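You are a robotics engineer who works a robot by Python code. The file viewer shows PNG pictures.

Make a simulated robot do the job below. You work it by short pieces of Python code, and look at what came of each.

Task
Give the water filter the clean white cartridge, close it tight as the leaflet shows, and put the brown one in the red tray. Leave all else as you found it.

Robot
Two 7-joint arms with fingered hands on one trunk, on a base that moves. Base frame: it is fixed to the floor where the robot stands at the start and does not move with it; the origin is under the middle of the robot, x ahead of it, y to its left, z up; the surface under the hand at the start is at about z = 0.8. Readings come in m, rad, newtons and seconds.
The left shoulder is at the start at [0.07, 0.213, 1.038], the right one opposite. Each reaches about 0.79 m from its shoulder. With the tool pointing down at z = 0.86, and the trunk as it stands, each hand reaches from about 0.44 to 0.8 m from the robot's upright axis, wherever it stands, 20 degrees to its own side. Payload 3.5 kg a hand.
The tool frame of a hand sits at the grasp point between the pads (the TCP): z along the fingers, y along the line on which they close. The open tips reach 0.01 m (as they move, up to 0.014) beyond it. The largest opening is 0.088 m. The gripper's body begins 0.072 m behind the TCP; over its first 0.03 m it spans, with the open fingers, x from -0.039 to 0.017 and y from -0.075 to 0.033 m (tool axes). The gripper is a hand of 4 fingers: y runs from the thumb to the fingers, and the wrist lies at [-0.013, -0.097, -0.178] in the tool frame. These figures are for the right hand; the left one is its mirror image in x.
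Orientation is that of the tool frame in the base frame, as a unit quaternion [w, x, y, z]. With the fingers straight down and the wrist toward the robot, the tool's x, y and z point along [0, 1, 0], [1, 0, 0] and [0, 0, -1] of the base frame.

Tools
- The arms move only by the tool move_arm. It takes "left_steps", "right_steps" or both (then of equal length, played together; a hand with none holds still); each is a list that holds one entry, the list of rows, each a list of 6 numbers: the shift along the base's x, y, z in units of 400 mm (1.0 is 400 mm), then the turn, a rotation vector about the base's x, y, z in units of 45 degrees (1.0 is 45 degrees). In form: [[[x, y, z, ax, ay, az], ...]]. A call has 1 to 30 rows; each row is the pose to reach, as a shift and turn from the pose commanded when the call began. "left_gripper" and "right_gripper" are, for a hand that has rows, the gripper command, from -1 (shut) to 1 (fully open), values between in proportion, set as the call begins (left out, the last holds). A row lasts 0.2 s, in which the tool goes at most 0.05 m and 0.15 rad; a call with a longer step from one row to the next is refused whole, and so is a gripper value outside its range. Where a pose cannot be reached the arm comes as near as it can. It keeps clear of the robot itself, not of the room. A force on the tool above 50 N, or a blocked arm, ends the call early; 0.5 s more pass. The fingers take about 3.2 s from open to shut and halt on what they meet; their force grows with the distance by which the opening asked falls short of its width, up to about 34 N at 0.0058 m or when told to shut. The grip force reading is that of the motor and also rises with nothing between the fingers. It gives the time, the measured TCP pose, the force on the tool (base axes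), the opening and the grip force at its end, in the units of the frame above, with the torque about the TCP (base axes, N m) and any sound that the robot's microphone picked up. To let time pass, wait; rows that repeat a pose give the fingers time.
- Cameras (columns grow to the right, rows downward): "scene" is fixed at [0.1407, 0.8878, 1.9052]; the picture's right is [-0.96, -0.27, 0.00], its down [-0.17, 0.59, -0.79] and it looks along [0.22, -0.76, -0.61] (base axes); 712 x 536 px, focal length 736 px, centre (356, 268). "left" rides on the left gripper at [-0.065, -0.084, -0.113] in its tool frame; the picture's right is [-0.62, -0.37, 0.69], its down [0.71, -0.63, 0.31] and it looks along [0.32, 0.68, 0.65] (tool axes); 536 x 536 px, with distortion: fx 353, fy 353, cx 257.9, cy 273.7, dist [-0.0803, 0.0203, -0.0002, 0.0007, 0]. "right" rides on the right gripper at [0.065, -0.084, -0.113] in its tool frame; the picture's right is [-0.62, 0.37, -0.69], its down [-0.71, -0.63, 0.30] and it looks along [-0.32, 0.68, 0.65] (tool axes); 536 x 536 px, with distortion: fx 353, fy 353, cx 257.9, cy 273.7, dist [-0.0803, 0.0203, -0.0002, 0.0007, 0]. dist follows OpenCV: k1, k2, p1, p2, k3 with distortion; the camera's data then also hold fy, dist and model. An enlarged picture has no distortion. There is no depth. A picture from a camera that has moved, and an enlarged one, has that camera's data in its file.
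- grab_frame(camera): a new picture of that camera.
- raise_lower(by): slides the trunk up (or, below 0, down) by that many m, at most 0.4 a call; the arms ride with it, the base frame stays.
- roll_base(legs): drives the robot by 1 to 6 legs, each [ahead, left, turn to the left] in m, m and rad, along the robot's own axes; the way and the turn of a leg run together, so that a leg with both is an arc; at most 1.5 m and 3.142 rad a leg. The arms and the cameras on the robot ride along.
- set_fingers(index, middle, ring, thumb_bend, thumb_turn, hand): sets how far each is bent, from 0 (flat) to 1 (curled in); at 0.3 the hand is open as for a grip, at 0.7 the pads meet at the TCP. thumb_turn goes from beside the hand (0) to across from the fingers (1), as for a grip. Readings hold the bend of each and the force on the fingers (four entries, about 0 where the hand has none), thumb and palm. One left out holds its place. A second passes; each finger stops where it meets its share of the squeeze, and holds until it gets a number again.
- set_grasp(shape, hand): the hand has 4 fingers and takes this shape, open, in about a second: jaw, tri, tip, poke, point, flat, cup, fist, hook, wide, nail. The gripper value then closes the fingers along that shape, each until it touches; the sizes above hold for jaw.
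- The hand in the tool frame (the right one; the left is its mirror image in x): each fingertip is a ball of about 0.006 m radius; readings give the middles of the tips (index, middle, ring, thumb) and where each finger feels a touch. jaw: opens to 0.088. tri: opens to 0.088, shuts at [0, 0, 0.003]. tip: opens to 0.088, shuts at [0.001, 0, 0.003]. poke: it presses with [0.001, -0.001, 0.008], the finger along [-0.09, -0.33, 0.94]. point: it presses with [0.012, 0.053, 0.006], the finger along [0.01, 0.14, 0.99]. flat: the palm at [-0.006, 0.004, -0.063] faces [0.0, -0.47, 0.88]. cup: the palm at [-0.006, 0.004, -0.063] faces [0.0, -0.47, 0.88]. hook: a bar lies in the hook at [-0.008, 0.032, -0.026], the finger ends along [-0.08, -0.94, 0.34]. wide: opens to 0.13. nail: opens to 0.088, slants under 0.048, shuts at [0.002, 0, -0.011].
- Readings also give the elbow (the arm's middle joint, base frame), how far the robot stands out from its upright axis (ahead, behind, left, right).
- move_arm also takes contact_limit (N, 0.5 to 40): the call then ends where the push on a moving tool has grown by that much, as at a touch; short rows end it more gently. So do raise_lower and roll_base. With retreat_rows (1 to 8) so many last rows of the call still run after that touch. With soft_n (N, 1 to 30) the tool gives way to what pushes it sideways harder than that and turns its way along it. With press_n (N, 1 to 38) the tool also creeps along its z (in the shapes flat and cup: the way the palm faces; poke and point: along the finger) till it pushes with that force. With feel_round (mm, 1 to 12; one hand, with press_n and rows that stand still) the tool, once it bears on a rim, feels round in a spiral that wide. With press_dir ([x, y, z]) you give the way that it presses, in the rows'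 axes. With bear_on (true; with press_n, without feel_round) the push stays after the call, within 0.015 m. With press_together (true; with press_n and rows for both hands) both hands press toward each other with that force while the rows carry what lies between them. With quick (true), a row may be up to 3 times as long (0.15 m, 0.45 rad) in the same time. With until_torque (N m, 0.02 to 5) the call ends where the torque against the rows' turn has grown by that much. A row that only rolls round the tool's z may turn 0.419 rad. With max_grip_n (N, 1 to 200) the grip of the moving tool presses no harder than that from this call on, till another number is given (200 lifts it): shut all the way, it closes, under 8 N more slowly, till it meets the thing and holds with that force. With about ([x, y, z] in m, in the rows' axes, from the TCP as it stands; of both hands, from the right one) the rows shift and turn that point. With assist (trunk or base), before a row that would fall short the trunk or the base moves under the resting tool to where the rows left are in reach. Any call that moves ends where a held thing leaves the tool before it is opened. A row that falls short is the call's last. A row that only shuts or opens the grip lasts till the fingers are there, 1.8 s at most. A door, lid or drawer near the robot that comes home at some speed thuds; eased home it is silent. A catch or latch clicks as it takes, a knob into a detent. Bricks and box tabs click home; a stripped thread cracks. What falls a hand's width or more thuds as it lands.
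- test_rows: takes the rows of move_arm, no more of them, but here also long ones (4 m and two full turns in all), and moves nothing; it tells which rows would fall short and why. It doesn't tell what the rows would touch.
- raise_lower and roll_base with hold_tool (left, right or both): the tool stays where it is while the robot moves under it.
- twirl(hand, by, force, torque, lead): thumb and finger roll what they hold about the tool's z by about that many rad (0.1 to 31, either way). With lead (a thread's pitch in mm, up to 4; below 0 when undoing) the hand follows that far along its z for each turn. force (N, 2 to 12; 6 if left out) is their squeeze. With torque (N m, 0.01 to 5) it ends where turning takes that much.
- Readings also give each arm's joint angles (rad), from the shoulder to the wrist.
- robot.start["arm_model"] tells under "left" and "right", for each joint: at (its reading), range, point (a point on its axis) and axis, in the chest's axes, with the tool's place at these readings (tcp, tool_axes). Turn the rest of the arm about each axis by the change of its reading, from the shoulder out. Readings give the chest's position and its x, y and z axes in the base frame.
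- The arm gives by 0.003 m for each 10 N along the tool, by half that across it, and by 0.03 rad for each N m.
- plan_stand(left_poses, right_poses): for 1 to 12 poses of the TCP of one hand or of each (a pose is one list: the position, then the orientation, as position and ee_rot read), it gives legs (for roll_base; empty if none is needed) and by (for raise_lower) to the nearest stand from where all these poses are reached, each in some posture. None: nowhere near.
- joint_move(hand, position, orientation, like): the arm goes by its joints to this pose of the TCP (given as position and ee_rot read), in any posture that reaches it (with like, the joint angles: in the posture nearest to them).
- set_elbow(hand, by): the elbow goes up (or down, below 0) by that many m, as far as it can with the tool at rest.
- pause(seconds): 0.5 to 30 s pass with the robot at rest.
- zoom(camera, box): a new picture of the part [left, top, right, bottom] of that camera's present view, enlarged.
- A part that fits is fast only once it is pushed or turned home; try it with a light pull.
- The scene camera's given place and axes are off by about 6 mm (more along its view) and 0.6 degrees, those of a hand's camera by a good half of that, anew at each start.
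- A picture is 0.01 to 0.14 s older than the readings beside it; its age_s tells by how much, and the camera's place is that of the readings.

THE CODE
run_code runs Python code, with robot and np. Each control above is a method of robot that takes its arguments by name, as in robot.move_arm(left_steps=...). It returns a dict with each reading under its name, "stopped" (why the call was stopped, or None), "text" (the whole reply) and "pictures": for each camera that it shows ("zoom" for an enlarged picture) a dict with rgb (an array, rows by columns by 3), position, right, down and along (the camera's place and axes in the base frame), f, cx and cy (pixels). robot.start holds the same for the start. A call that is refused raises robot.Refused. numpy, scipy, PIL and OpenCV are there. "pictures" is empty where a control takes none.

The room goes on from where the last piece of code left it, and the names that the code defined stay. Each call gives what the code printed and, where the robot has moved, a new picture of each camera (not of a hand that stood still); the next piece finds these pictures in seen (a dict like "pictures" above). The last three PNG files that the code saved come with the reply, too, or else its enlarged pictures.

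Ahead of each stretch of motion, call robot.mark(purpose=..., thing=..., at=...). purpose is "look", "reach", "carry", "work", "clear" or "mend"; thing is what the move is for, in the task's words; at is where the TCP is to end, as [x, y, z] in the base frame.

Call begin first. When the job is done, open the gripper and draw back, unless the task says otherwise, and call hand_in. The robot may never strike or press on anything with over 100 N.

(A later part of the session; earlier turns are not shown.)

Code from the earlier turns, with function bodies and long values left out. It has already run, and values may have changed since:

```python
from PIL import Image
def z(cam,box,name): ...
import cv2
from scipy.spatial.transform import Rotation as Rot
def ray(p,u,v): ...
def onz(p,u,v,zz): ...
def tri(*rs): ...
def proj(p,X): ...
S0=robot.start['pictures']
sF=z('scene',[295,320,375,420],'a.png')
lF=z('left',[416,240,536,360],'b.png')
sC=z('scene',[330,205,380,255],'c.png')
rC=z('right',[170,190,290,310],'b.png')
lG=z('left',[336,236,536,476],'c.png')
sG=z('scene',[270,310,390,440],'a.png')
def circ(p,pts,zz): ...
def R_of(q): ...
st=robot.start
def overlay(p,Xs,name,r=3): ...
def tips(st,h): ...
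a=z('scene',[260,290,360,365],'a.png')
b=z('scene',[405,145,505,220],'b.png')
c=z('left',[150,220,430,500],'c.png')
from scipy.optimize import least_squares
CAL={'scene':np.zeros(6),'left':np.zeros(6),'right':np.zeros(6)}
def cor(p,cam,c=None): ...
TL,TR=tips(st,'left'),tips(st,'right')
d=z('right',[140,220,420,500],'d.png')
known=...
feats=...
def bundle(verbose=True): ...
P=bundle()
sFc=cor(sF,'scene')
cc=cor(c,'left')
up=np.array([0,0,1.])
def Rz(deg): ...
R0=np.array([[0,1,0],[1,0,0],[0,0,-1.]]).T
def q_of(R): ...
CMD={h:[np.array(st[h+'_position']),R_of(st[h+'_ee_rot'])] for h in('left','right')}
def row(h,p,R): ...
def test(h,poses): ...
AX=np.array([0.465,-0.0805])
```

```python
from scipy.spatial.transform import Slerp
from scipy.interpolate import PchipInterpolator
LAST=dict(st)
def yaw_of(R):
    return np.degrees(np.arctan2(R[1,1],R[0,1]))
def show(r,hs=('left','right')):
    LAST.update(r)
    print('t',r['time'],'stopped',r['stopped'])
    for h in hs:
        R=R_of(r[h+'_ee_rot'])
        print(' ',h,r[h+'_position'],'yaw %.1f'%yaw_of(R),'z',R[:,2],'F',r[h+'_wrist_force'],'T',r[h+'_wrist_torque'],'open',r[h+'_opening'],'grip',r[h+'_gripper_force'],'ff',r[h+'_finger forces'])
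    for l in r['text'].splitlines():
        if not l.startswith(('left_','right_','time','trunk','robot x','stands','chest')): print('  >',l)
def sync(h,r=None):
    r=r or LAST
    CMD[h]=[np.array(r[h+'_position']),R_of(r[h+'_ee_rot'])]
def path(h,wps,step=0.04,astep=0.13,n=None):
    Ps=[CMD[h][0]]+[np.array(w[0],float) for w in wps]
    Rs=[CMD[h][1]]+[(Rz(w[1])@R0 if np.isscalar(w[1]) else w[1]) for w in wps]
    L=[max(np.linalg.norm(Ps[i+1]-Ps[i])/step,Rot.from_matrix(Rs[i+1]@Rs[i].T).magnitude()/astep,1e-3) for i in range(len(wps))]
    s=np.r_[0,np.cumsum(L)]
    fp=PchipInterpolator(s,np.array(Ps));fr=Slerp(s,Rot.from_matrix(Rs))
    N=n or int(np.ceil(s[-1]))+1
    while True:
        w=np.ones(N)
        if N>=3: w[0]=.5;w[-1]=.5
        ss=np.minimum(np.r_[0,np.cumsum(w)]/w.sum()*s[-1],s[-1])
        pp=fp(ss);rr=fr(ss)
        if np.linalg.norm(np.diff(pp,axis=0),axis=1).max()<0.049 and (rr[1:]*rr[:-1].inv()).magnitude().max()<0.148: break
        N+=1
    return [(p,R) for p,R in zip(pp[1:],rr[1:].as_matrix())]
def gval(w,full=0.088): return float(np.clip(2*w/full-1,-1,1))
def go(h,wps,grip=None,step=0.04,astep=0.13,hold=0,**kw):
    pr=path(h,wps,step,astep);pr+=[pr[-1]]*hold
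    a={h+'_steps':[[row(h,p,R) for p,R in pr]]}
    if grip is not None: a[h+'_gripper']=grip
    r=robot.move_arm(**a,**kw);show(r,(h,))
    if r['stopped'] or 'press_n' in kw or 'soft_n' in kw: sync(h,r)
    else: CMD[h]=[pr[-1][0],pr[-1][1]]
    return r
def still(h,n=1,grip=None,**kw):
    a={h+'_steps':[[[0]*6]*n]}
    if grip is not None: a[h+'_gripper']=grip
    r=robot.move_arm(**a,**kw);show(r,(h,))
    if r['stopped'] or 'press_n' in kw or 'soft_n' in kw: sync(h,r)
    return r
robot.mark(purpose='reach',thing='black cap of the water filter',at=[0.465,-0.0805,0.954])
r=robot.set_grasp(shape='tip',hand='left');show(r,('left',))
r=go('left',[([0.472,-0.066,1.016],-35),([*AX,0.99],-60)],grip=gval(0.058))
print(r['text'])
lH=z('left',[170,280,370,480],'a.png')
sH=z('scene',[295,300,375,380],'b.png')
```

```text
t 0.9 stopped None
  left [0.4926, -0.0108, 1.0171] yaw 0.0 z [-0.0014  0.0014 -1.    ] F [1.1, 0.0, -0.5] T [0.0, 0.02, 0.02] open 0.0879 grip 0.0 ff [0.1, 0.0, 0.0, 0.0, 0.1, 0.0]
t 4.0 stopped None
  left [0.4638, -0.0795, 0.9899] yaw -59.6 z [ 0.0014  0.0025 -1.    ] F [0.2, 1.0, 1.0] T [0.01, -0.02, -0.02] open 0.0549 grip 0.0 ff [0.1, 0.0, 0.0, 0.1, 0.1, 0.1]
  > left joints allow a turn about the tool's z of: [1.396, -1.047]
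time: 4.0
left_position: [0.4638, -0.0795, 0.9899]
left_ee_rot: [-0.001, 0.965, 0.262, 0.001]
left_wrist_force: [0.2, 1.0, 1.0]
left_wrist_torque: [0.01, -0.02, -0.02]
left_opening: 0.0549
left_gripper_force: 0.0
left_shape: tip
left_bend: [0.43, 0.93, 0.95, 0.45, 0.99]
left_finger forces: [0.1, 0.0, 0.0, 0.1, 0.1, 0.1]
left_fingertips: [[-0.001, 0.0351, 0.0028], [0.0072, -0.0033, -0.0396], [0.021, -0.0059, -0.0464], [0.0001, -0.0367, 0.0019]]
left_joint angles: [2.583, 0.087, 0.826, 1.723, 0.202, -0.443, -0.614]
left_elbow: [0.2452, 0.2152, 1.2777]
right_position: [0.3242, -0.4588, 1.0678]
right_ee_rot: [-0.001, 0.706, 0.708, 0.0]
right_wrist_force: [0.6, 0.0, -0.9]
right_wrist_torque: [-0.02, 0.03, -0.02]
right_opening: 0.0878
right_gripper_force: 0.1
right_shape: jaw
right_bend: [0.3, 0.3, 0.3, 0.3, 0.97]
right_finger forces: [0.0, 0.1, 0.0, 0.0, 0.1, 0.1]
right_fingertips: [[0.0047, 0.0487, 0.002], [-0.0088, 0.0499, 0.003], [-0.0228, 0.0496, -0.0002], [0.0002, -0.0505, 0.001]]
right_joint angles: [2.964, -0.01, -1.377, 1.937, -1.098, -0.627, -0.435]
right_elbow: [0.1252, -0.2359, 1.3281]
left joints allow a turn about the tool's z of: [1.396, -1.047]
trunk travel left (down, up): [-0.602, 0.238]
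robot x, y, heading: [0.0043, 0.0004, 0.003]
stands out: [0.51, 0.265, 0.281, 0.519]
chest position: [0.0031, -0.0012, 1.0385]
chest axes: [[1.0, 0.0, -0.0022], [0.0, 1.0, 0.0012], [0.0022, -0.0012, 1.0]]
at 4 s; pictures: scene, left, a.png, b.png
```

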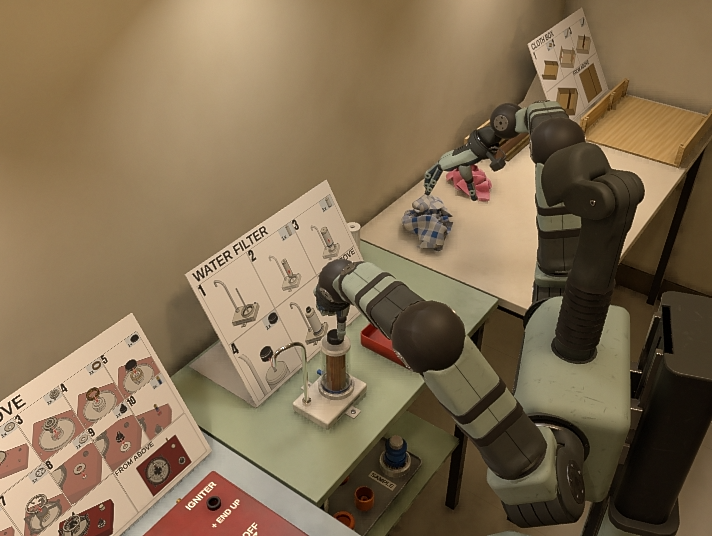

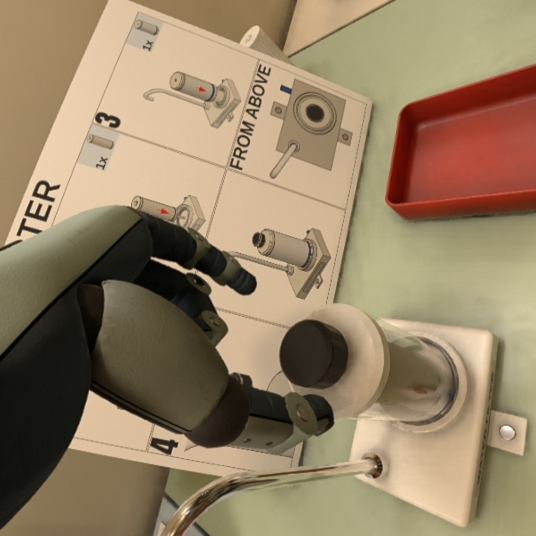

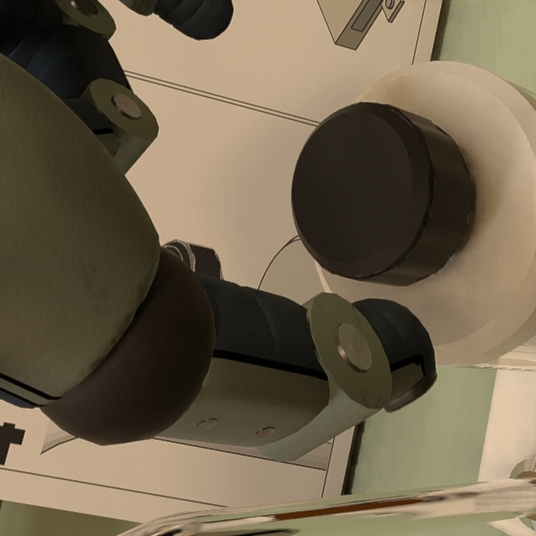

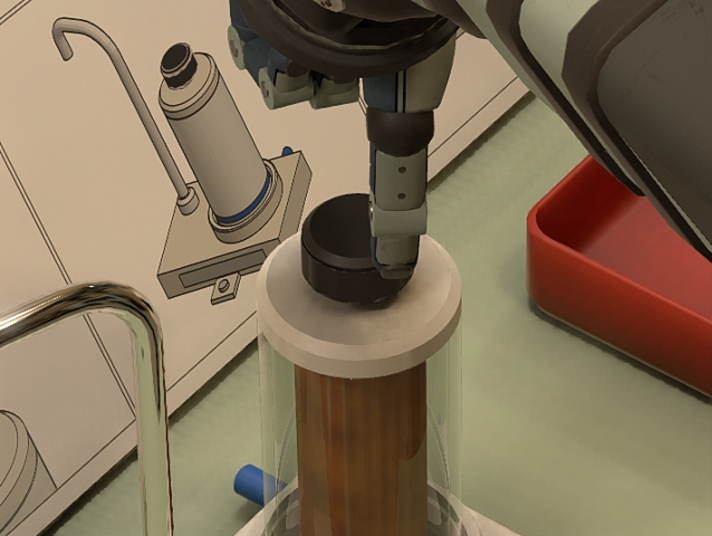

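```python
S1=dict(seen)
def bright(p,name,g=0.55):
    Image.fromarray((255*(p['rgb']/255.)**g).astype(np.uint8)).save(name)
lH=z('left',[270,295,400,425],'a.png');bright(lH,'a.png')
lI=z('left',[336,336,536,536],'b.png')
sI=z('scene',[315,318,355,358],'c.png');bright(sI,'c.png')
```

```text
at 4 s; pictures: a.png, b.png, c.png
```

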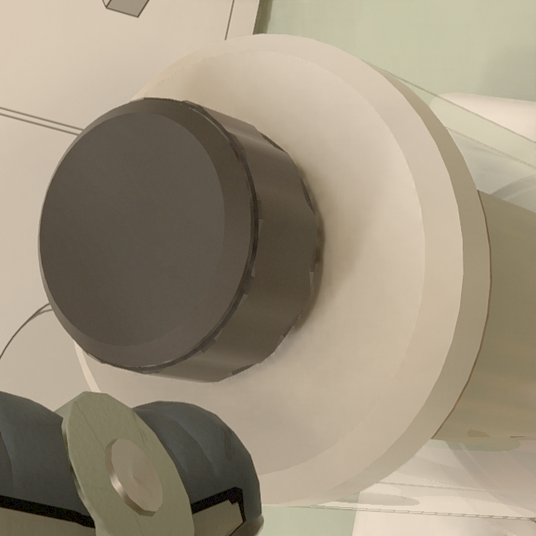

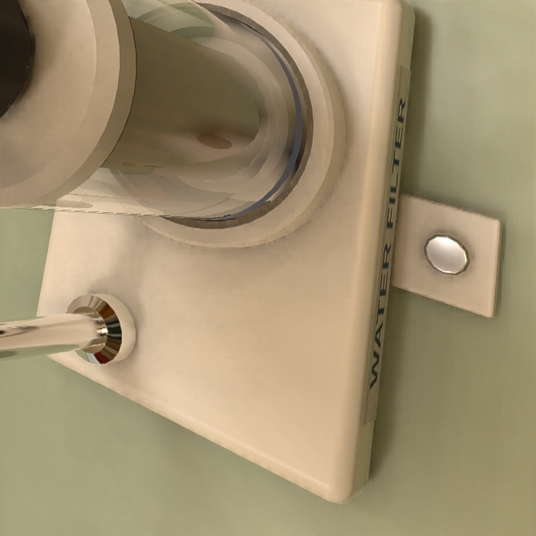

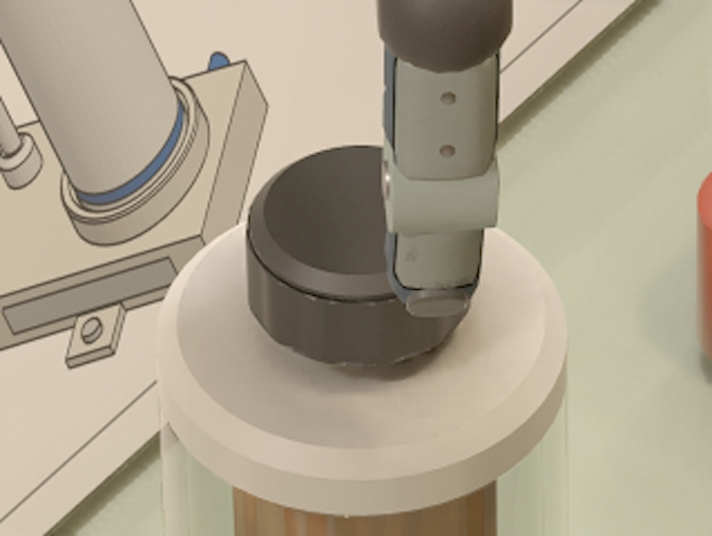

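```python
def ccen(p,pts,zz,cam):
    q=cor(p,cam);c_,d_,e=circ(q,pts,zz);return tuple(proj(q,np.r_[c_,zz])[0])
capF=[(140,270),(300,139),(461,270),(300,406),(190,172),(420,360)]
capH=[(40,240),(140,111),(224,210),(122,346),(200,145),(195,305),(65,160),(60,310)]
capI=[(264,210),(358,147),(358,274),(295,257),(295,163)]
feats['cap']=[('left',lF,ccen(lF,capF,.96,'left')),('left',lH,ccen(lH,capH,.96,'left')),('scene',sI,ccen(sI,capI,.96,'scene'))]
feats['bolt']=[('left',lI,(446,254)),('scene',sF,(455,488))]
feats['cart'].append(('left',S1['left'],(249,36.5)))
feats['lbr']=[('left',S1['left'],(372,102)),('right',S0['right'],(98,250))]
P=bundle()
zc=P['cap'][2]
for p,pts,cm in((lF,capF,'left'),(lH,capH,'left'),(sI,capI,'scene')): print(circ(cor(p,cm),pts,zc))
for zz in (0.939,0.941,0.943):
    print(zz,circ(cor(lF,'left'),[(81,320),(390,86),(130,192),(140,460),(230,525)],zz),circ(cor(lH,'left'),[(426,240),(400,140),(400,355),(330,445),(340,82),(260,472)],zz),circ(cor(sI,'scene'),[(177,320),(546,325),(360,447),(240,415),(480,415)],zz))
```

```text
{'scene': array([-0.0031,  0.0002,  0.0018,  0.0049, -0.0056, -0.0045]), 'left': array([0.0007, 0.0005, 0.0043, 0.0008, 0.001 , 0.0008]), 'right': array([0.0001, 0.0026, 0.0012, 0.    , 0.0018, 0.0006])} rms 0.5141314741464109 max 1.4969177445348625
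{'cart': array([ 0.5562, -0.4992,  0.913 ]), 'spb': array([ 0.5081, -0.023 ,  0.8284]), 'c1': array([0.4541, 0.0137, 0.8145]), 'c2': array([ 0.5345, -0.016 ,  0.8175]), 'lc': array([0.6052, 0.001 , 0.8006]), 'ltl': array([ 0.7456, -0.0509,  1.0653]), 'ltr': array([ 0.5996, -0.4449,  1.0648]), 'cap': array([ 0.4667, -0.0797,  0.9642]), 'bolt': array([ 0.4192, -0.0395,  0.8063]), 'lbr': array([ 0.4623, -0.3926,  0.8035])}
(array([ 0.4664, -0.0801]), np.float64(0.027048694056979336), np.float64(0.00011922029383734985))
(array([ 0.468 , -0.0792]), np.float64(0.027150000258231565), np.float64(0.00015315361983292224))
(array([ 0.4659, -0.0785]), np.float64(0.02605518074533892), np.float64(0.00011409721530364402))
0.939 (array([ 0.4682, -0.0805]), np.float64(0.052991039056511535), np.float64(0.00015873351680429485)) (array([ 0.4699, -0.08  ]), np.float64(0.053635284564252345), np.float64(0.0003201002018561023)) (array([ 0.4671, -0.0832]), np.float64(0.052308679190673946), np.float64(0.00011373276146167953))
0.941 (array([ 0.4676, -0.0805]), np.float64(0.052419989195635175), np.float64(0.00015702294923849528)) (array([ 0.4686, -0.0796]), np.float64(0.0529660614219052), np.float64(0.0003161062179573333)) (array([ 0.4664, -0.0812]), np.float64(0.05220025523909908), np.float64(0.00011349701940875234))
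0.943 (array([ 0.467 , -0.0804]), np.float64(0.05184893933475963), np.float64(0.0001553123816726887)) (array([ 0.4674, -0.0791]), np.float64(0.052296838279550645), np.float64(0.0003121122340585062)) (array([ 0.4658, -0.0792]), np.float64(0.05209183128752112), np.float64(0.00011326127735577813))
at 4 s; pictures: none, as the robot has not moved
```

```python
AX=np.array([0.4665,-0.080])
CMD['left'][0]=np.array(LAST['left_position'])
r=go('left',[([*AX,0.9565],-60)],grip=gval(0.046),step=0.015)
r=still('left',3,grip=-1,max_grip_n=20)
print(r['left_fingertips'])
lJ=z('left',[200,240,400,440],'a.png');bright(lJ,'a.png',.7)
sJ=z('scene',[305,310,365,370],'b.png');bright(sJ,'b.png',.7)
```

```text
t 5.1 stopped None
  left [0.4686, -0.0809, 0.9577] yaw -59.6 z [ 0.0014  0.0025 -1.    ] F [-0.1, 0.3, -0.7] T [0.04, 0.01, 0.01] open 0.0446 grip 0.1 ff [0.0, 0.0, 0.0, 0.0, 0.1, 0.0]
  > left joints allow a turn about the tool's z of: [1.92, -1.047]
t 7.2 stopped None
  left [0.4688, -0.0808, 0.958] yaw -59.6 z [-0.001   0.0039 -1.    ] F [-0.9, -0.4, 0.2] T [-0.04, -0.03, -0.02] open 0.0246 grip 19.9 ff [16.0, 0.0, 0.1, 0.0, 15.9, 0.0]
  > left joints allow a turn about the tool's z of: [1.92, -1.047]
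[[-0.0037, 0.0154, 0.0038], [0.0069, -0.0034, -0.0463], [0.021, -0.0059, -0.0515], [0.0018, -0.021, 0.0027]]
at 7 s; pictures: scene, left, a.png, b.png
```

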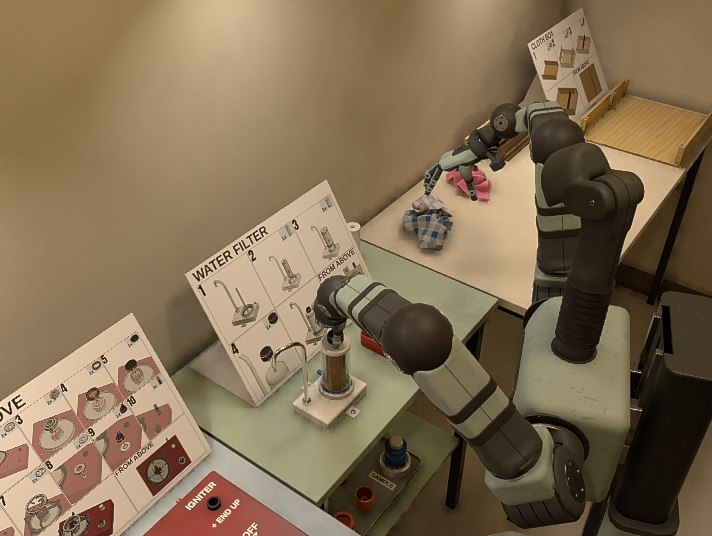

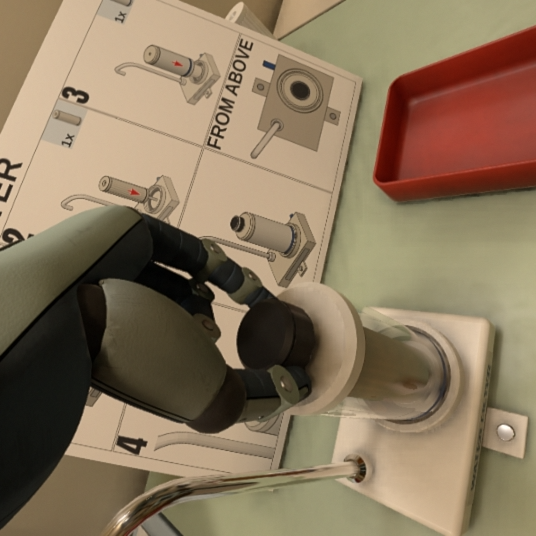

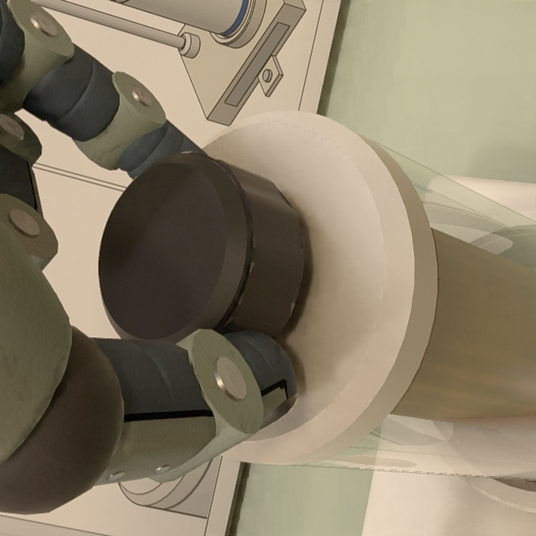

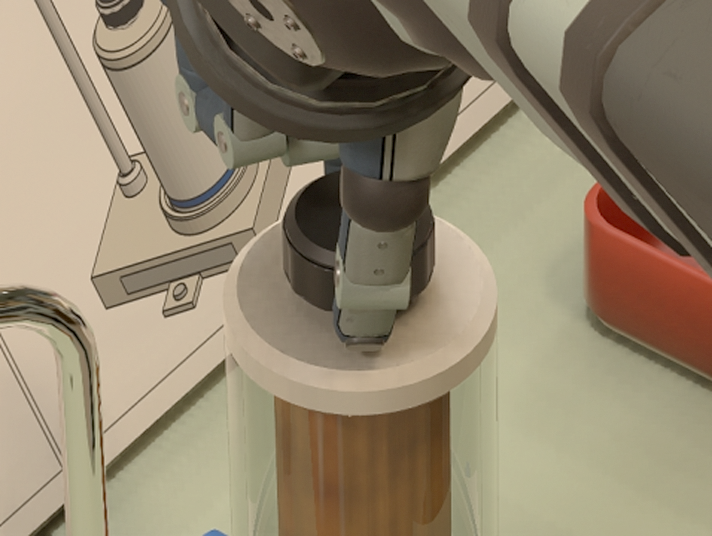

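```python
AX=np.array([0.4665,-0.0793])
def turn(h,deg,n,dz=0.,about=None,**kw):
    rows=[[0,0,dz*(i+1)/n/0.4,0,0,deg*(i+1)/n/45] for i in range(n)]
    a={h+'_steps':[rows]}
    if about is not None: a['about']=[float(x) for x in about]
    r=robot.move_arm(**a,**kw);show(r,(h,));sync(h,r);return r
robot.mark(purpose='work',thing='black cap of the water filter',at=[0.4665,-0.0793,0.96])
ab=np.r_[AX-np.array(LAST['left_position'][:2]),0]
r=turn('left',40,8,dz=0.0002,about=ab,until_torque=0.7)
print(r['left_fingertips'])
lJ2=z('left',[200,240,400,440],'a.png');bright(lJ2,'a.png',.6)
sJ2=z('scene',[305,310,365,370],'b.png');bright(sJ2,'b.png',.6)
```

```text
t 9.2 stopped None
  left [0.4673, -0.08, 0.9558] yaw -20.0 z [ 0.0016  0.0011 -1.    ] F [1.4, 1.1, -1.3] T [0.0, 0.0, -0.07] open 0.0212 grip 20.2 ff [20.4, 0.1, 0.0, 0.0, 19.0, 0.0]
  > left joints allow a turn about the tool's z of: [2.618, -0.349]
[[-0.0002, 0.017, 0.0025], [0.0071, -0.0024, -0.0492], [0.0211, -0.0037, -0.0552], [-0.0001, -0.0211, 0.0018]]
at 9 s; pictures: scene, left, a.png, b.png
```

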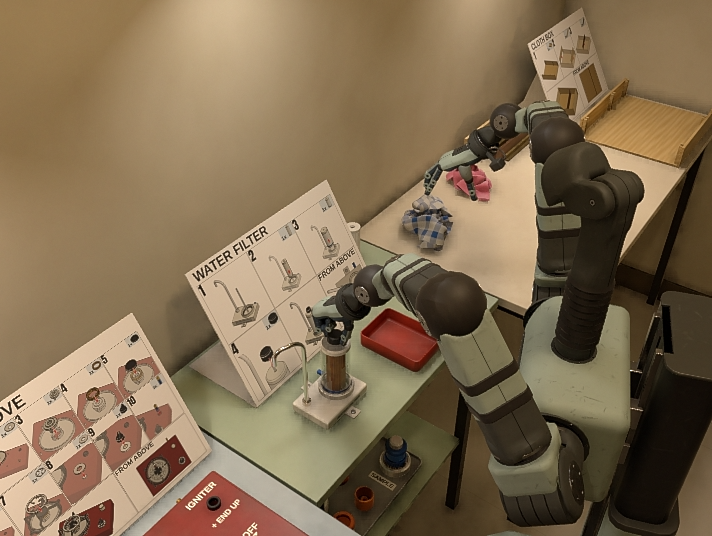

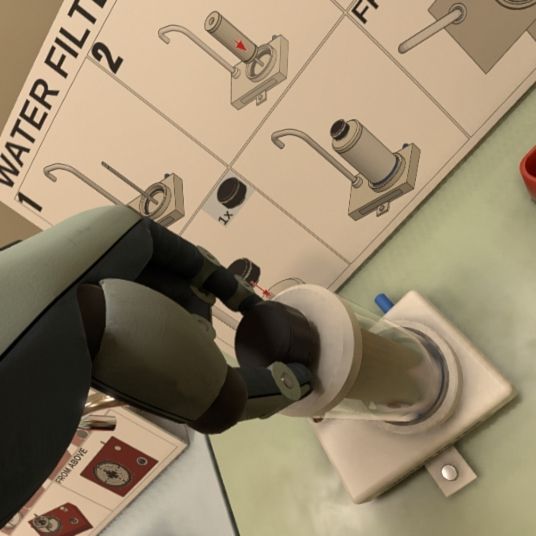

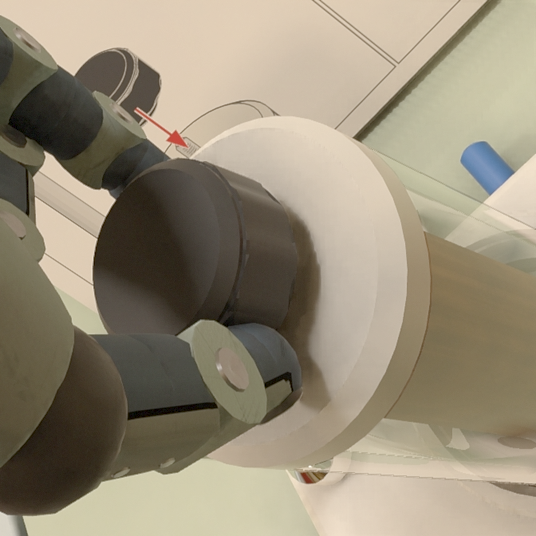

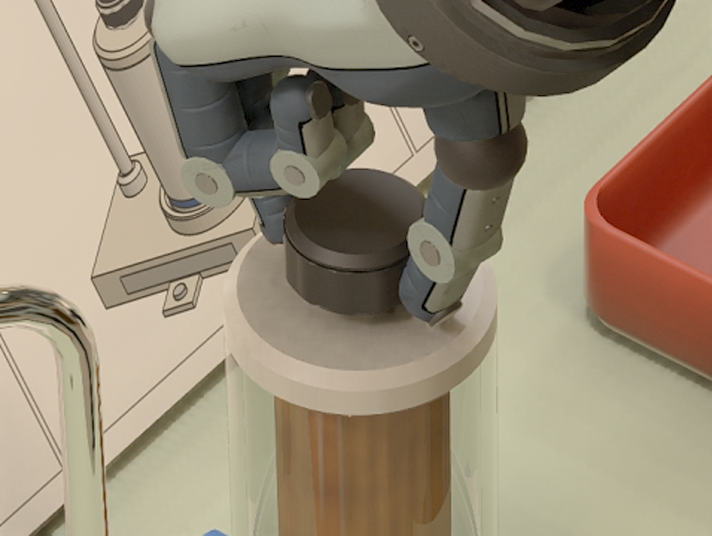

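```python
sA=z('scene',[315,318,355,358],'c.png');bright(sA,'c.png')
r=robot.twirl(hand='left',by=-6.28,lead=-1.5,force=6);show(r,('left',));sync('left')
print(r['left_fingertips'])
lJ3=z('left',[200,240,400,440],'a.png');bright(lJ3,'a.png',.6)
sB=z('scene',[315,318,355,358],'b.png');bright(sB,'b.png')
```

```text
t 53.2 stopped None
  left [0.466, -0.078, 0.9602] yaw -20.7 z [-0.0083  0.0015 -1.    ] F [-0.5, 0.5, 1.5] T [-0.01, -0.01, -0.03] open 0.0365 grip 0.1 ff [0.0, 0.0, 0.1, 0.0, 0.0, 0.0]
  > fingers rolled: -6.283
  > strokes: 5
[[0.0003, 0.0241, 0.0034], [0.0077, -0.0037, -0.0402], [0.0211, -0.0063, -0.0472], [-0.0002, -0.0252, 0.0031]]
at 53 s; pictures: scene, left, c.png, a.png, b.png
```

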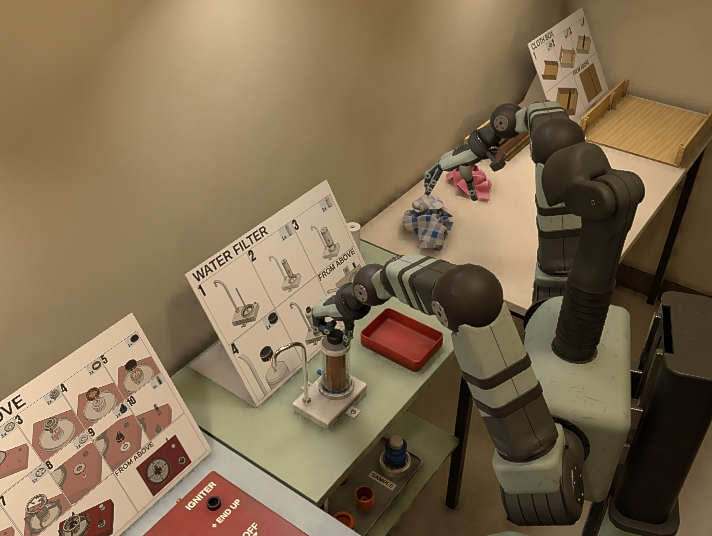

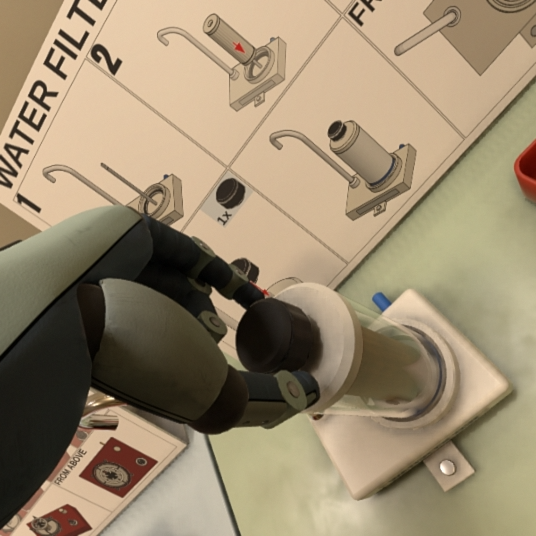

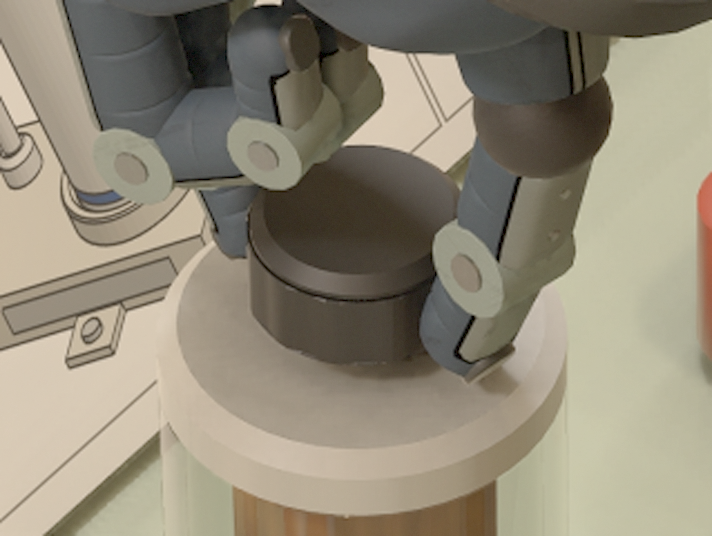

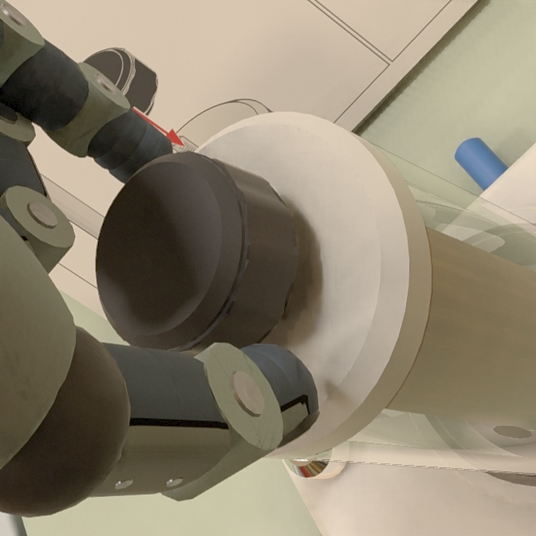

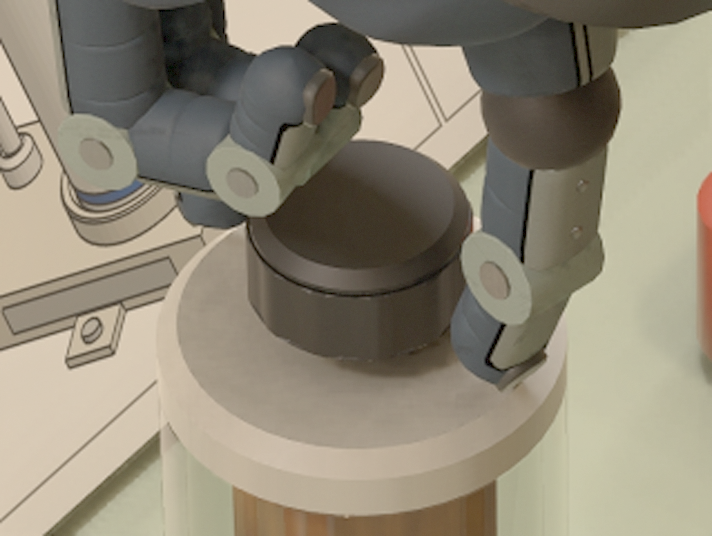

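```python
import time
t0=time.time()
r=robot.twirl(hand='left',by=-31,lead=-1.0,force=6);show(r,('left',));sync('left')
print(r['left_fingertips'], time.time()-t0)
lJ3=z('left',[200,240,400,440],'a.png');bright(lJ3,'a.png',.6)
sB=z('scene',[315,318,355,358],'b.png');bright(sB,'b.png')
```

```text
t 118.8 stopped None
  left [0.4653, -0.079, 0.9632] yaw -21.5 z [-0.0067  0.0027 -1.    ] F [0.1, 0.2, -0.5] T [0.01, 0.03, -0.03] open 0.0375 grip 0.1 ff [0.1, 0.0, 0.1, 0.1, 0.0, 0.0]
  > fingers rolled: -7.33
  > strokes: 7
[[-0.0002, 0.0246, 0.0035], [0.0068, -0.0028, -0.04], [0.0211, -0.0063, -0.0472], [-0.0001, -0.0261, 0.0027]] 42.741058588027954
at 119 s; pictures: scene, left, a.png, b.png
```

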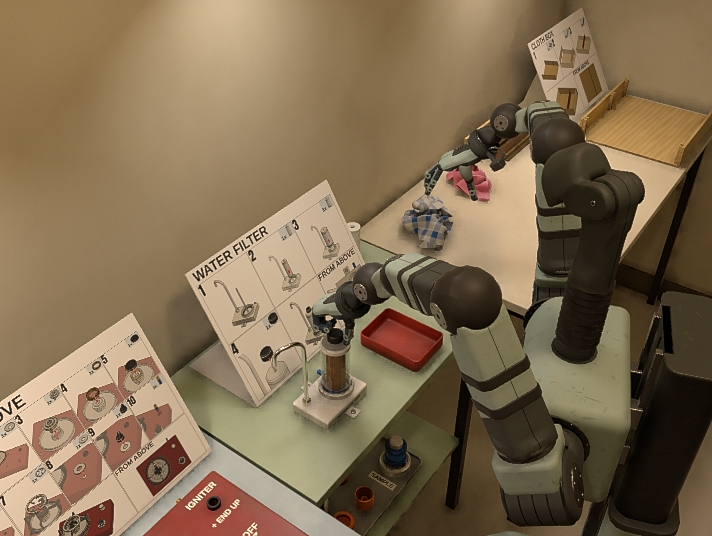

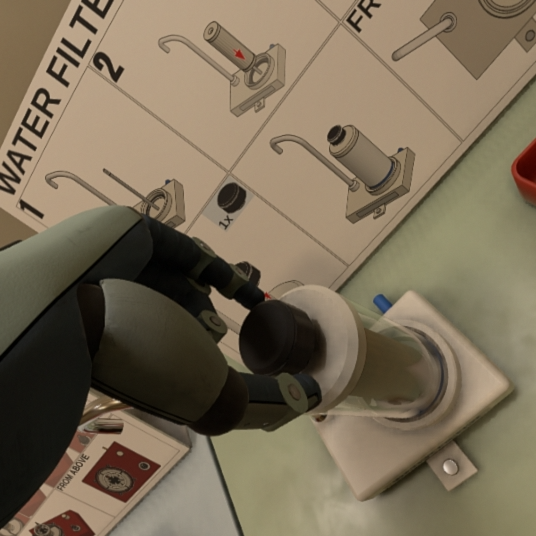

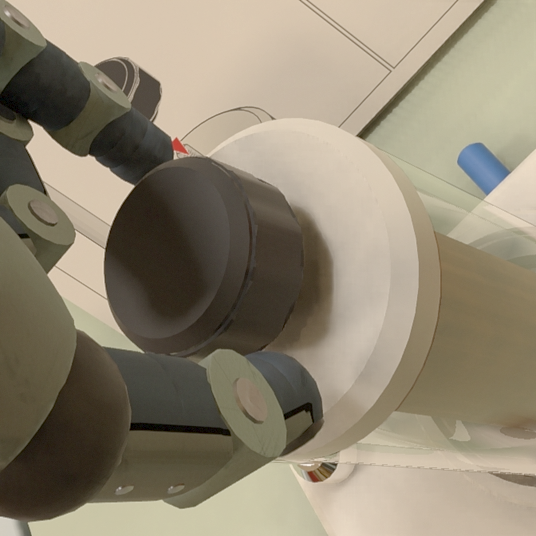

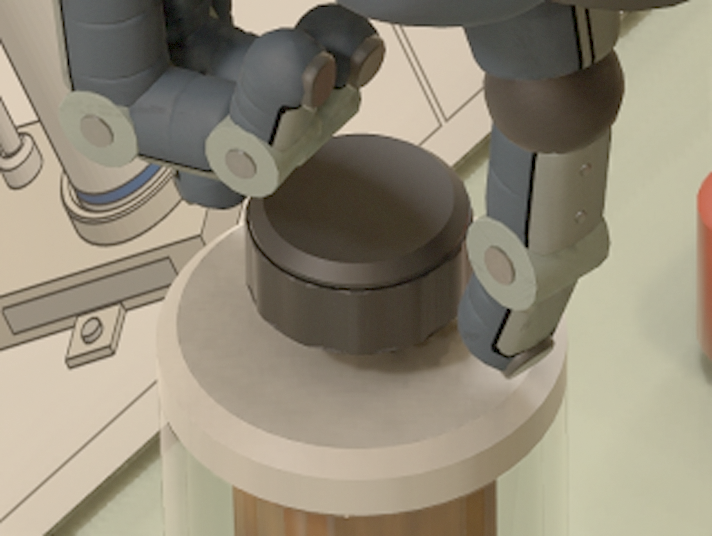

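```python
def shift(h,d,n=1,grip=None,rot=(0,0,0),**kw):
    rows=[list(np.array(d)*(i+1)/n/0.4)+list(np.array(rot)*(i+1)/n/(np.pi/4)) for i in range(n)]
    a={h+'_steps':[rows]}
    if grip is not None: a[h+'_gripper']=grip
    r=robot.move_arm(**a,**kw);show(r,(h,));sync(h,r);return r
r=shift('left',[0.0005,0,-0.004])
r=robot.twirl(hand='left',by=-31,lead=-1.0,force=6);show(r,('left',));sync('left')
print(r['left_fingertips'])
lJ3=z('left',[200,240,400,440],'a.png');bright(lJ3,'a.png',.6)
sB=z('scene',[315,318,355,358],'b.png');bright(sB,'b.png')
```

```text
t 119.4 stopped None
  left [0.4661, -0.0785, 0.9592] yaw -21.5 z [-0.0078  0.0044 -1.    ] F [0.1, -0.3, 0.0] T [0.01, 0.01, -0.04] open 0.0369 grip 0.0 ff [0.0, 0.0, 0.1, 0.1, 0.0, 0.0]
  > left joints allow a turn about the tool's z of: [2.094, -0.349]
t 185.4 stopped None
  left [0.4672, -0.0779, 0.9626] yaw -21.9 z [-0.0188 -0.0007 -0.9998] F [0.5, -0.5, 0.2] T [0.03, -0.02, 0.0] open 0.0372 grip 0.1 ff [0.0, 0.0, 0.0, 0.1, 0.0, 0.0]
  > fingers rolled: -7.33
  > strokes: 7
[[-0.0009, 0.0249, 0.0023], [0.0068, -0.0028, -0.04], [0.0211, -0.0063, -0.0472], [-0.0002, -0.0251, 0.0029]]
at 185 s; pictures: scene, a.png, b.png
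```

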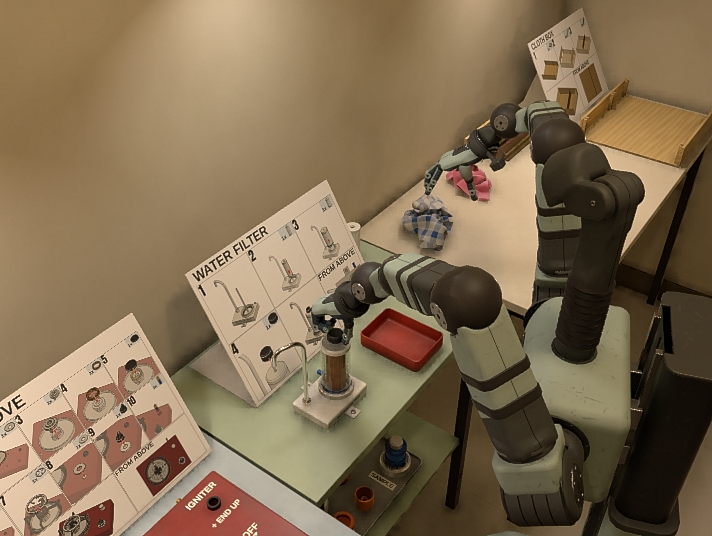

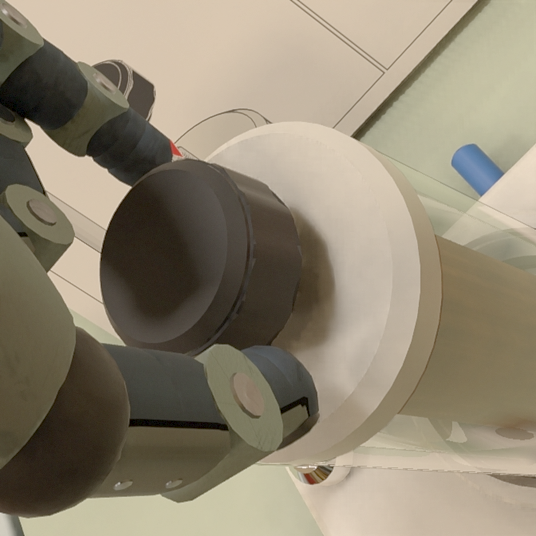

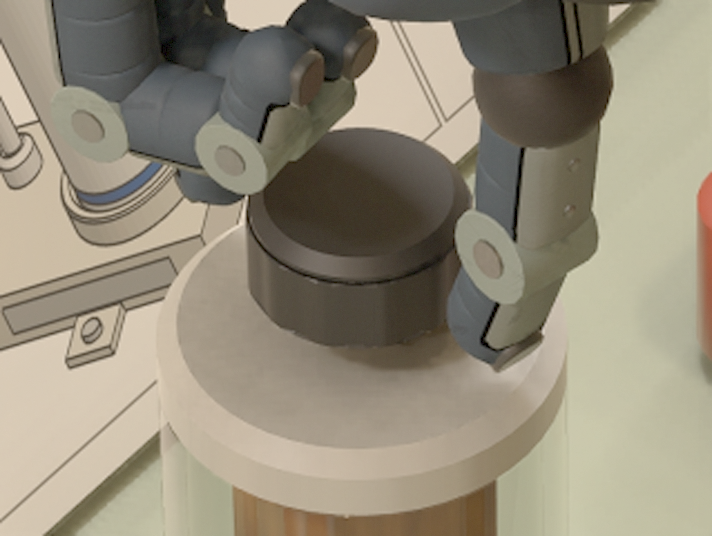

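```python
def to(h,p,yaw,n=1,**kw):
    R=R_of(LAST[h+'_ee_rot']);Rt=Rz(yaw)@R0 if np.isscalar(yaw) else yaw
    return shift(h,np.array(p)-np.array(LAST[h+'_position']),n,rot=Rot.from_matrix(Rt@R.T).as_rotvec(),**kw)
rolled=0.7+6.283+7.33*2
for k in range(2):
    r=to('left',[*AX,0.956+rolled/6.283*0.001],-22)
    r=robot.twirl(hand='left',by=-31,lead=-1.0,force=6);show(r,('left',));sync('left')
    rolled+=abs(r['fingers rolled'])
    print(r['left_fingertips'],rolled)
    if r['strokes']<7 or r['left_gripper_force']>1 or r['stopped']: break
lJ3=z('left',[200,240,400,440],'a.png');bright(lJ3,'a.png',.6)
sB=z('scene',[315,318,355,358],'b.png');bright(sB,'b.png')
```

```text
t 185.9 stopped None
  left [0.4661, -0.0787, 0.9593] yaw -22.0 z [ 0.  0. -1.] F [0.0, 0.6, 0.2] T [-0.03, -0.04, -0.03] open 0.0372 grip 0.0 ff [0.2, 0.1, 0.0, 0.0, 0.0, 0.0]
  > left joints allow a turn about the tool's z of: [2.094, -0.349]
t 231.0 stopped it has come off its thread and is still held
  left [0.4653, -0.0787, 0.9642] yaw -21.9 z [-0.0061 -0.0017 -1.    ] F [1.1, 0.4, -1.1] T [-0.01, 0.01, 0.02] open 0.0283 grip 6.5 ff [5.9, 0.0, 0.1, 0.0, 5.2, 0.0]
  > fingers rolled: -5.236
  > strokes: 5
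  > stopped: it has come off its thread and is still held
[[-0.0001, 0.019, 0.0025], [0.0064, -0.002, -0.0496], [0.0221, -0.0029, -0.0549], [-0.0002, -0.0199, 0.002]] 26.879
at 231 s; pictures: scene, left, a.png, b.png
```

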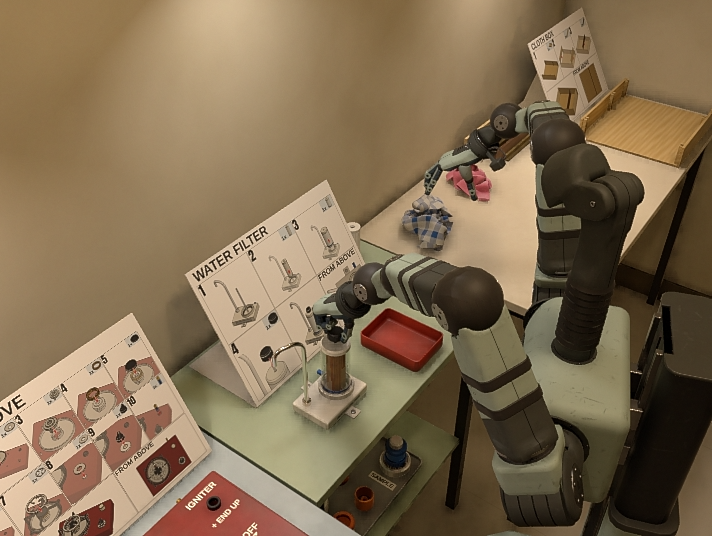

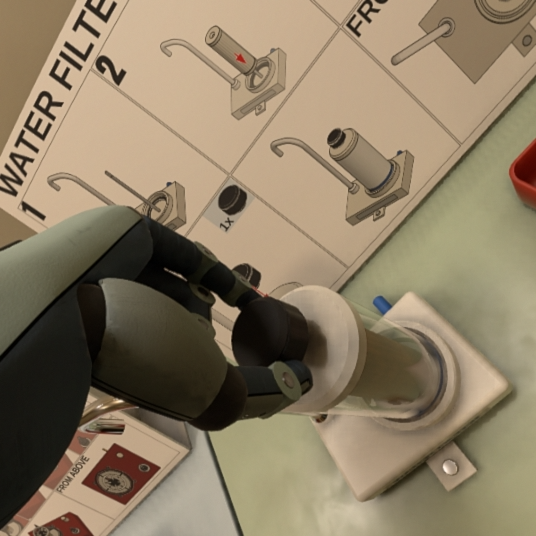

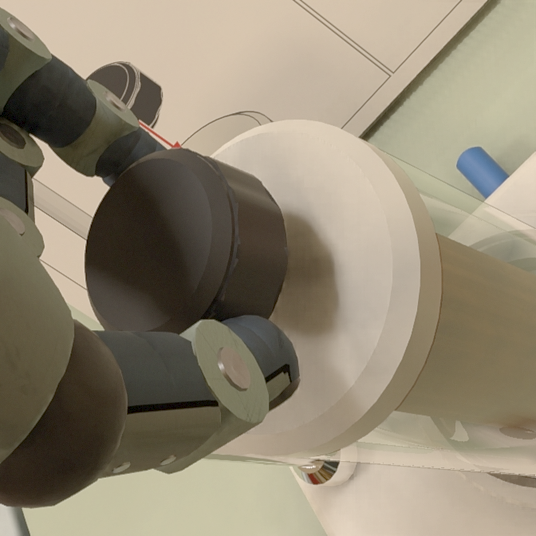

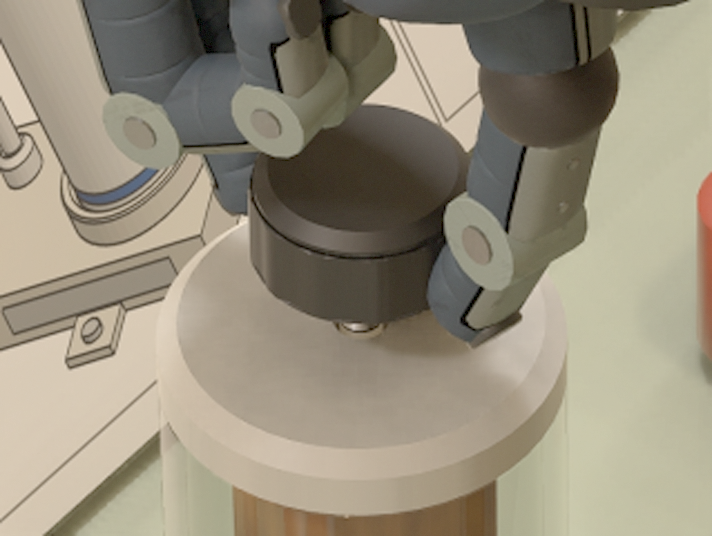

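```python
CAPOFF=dict(LAST);capoff_l=lJ3;capoff_s=sB
robot.mark(purpose='carry',thing='black cap of the water filter',at=[0.43,0.22,0.97])
r=go('left',[([0.4655,-0.0788,0.995],CMD['left'][1])],step=0.01)
print(r['left_fingertips'])
lJ3=z('left',[200,240,400,440],'a.png');bright(lJ3,'a.png',.6)
sRod=z('scene',[315,318,355,358],'b.png');bright(sRod,'b.png')
rl=robot.test_rows(left_steps=[[row('left',[0.445,-0.03,1.02],Rz(-22)@R0),row('left',[0.43,0.22,0.97],Rz(-22)@R0)]+[row('left',[0.43,0.22,0.97],Rz(-22)@R0)]*10],
  right_steps=[[row('right',p,Rz(y)@R0) for p,y in [([0.34,-0.44,1.06],0),([0.43,-0.2,1.03],10),([*AX,0.99],15),([*AX,0.925],15),([*AX,1.085],15),([0.38,-0.42,1.04],-15),([0.38,-0.42,0.905],-15),([0.39,-0.26,0.97],0),([0.39,-0.26,0.9],0),([0.555,-0.499,0.96],-25),([0.555,-0.499,0.895],-25),([*AX,1.08],15)]]])
print(rl['text'])
```

```text
t 232.5 stopped None
  left [0.465, -0.0813, 0.9959] yaw -21.9 z [-0.0061 -0.0017 -1.    ] F [0.5, -0.3, 0.1] T [0.01, 0.03, 0.02] open 0.0222 grip 20.6 ff [18.5, 0.1, 0.0, 0.1, 18.5, 0.1]
  > left joints allow a turn about the tool's z of: [1.92, -0.349]
[[0.0002, 0.0172, 0.0026], [0.0067, -0.0009, -0.049], [0.0222, -0.0042, -0.0554], [-0.0069, -0.0191, 0.0021]]
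right hand would fall short: row 2, 3, 4, 5, 6, 8, 9, 12 (row 2: the arm would meet the robot's body; short by 0.139 m and 0.087 rad; the last pose is in reach with the trunk moved by -0.05 m; with assist the robot looks for a place from which the rows are in reach)
left fingertips at the last pose, as now bent (base frame): [[0.447, 0.213, 0.968], [0.432, 0.227, 1.02], [0.435, 0.242, 1.026], [0.411, 0.22, 0.969]]
right fingertips at the last pose, as now bent (base frame): [[0.513, -0.06, 1.08], [0.517, -0.073, 1.079], [0.521, -0.087, 1.082], [0.418, -0.09, 1.081]]
at 232 s; pictures: scene, left, a.png, b.png
```

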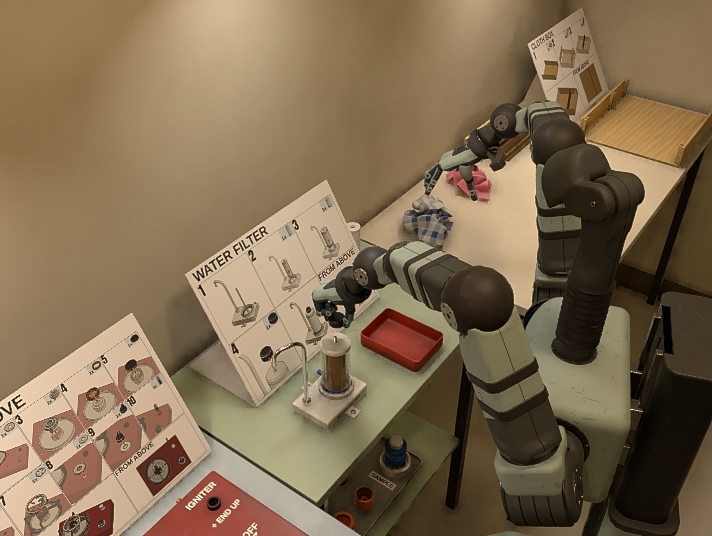

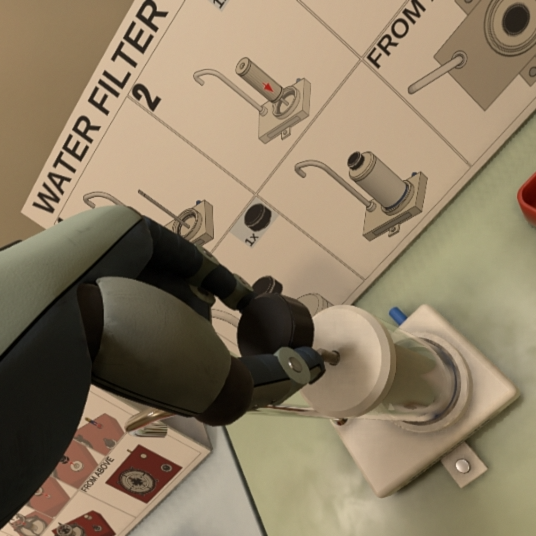

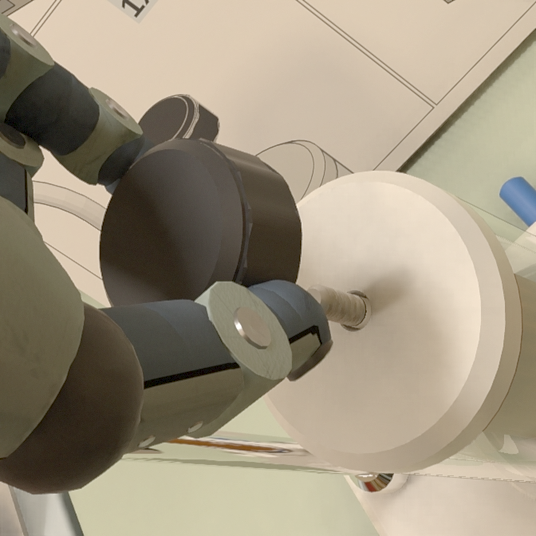

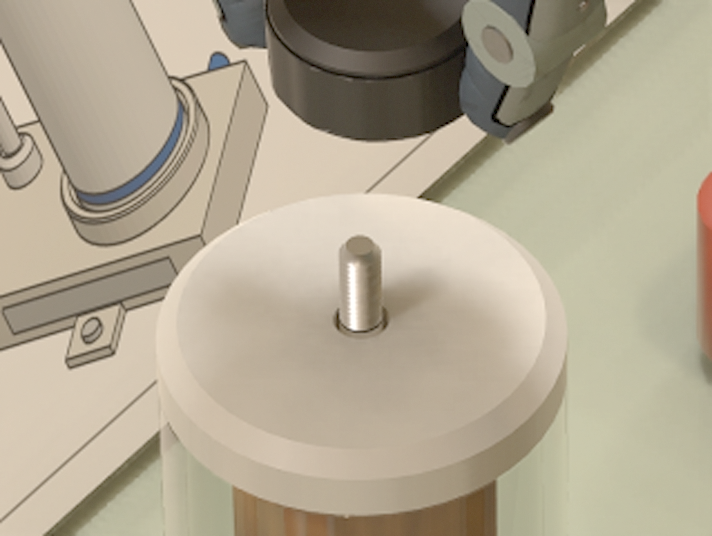

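```python
lRod=lJ3;CAPUP=dict(LAST)
r=go('left',[([0.44,-0.01,1.005],-22),([0.43,0.22,0.97],-22)],max_grip_n=9)
print(r['left_fingertips'])
lJ3=z('left',[200,240,400,440],'a.png');bright(lJ3,'a.png',.6)
sync('right')
test('right',[([0.34,-0.44,1.06],0),([0.43,-0.2,1.03],10),([*AX,0.99],15),([*AX,0.925],15),([*AX,1.085],15),([0.38,-0.42,1.04],-15),([0.38,-0.42,0.905],-15),([0.39,-0.26,0.97],0),([0.39,-0.26,0.9],0),([0.555,-0.499,0.96],-25),([0.555,-0.499,0.895],-25),([*AX,1.08],15)])
sT=z('scene',[330,210,510,390],'b.png')
```

```text
t 234.9 stopped None
  left [0.4279, 0.2217, 0.9731] yaw -21.8 z [-0.0066 -0.0045 -1.    ] F [-0.1, 0.6, 0.2] T [0.01, -0.01, -0.04] open 0.0252 grip 9.0 ff [8.4, 0.0, 0.0, 0.0, 8.4, 0.1]
  > left joints allow a turn about the tool's z of: [3.316, -2.618]
[[0.0003, 0.0186, 0.0031], [0.0067, -0.0009, -0.049], [0.0222, -0.0042, -0.0554], [0.0013, -0.0195, 0.0022]]
right hand would fall short: row 2, 3, 4, 5, 6, 8, 9, 12 (row 2: the arm would meet the robot's body; short by 0.139 m and 0.087 rad; another posture of the arm reaches the last pose; with assist the robot looks for a place from which the rows are in reach)
right fingertips at the last pose, as now bent (base frame): [[0.511, -0.062, 1.078], [0.516, -0.075, 1.077], [0.52, -0.089, 1.08], [0.417, -0.092, 1.079]]
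at 235 s; pictures: scene, left, a.png, b.png
```

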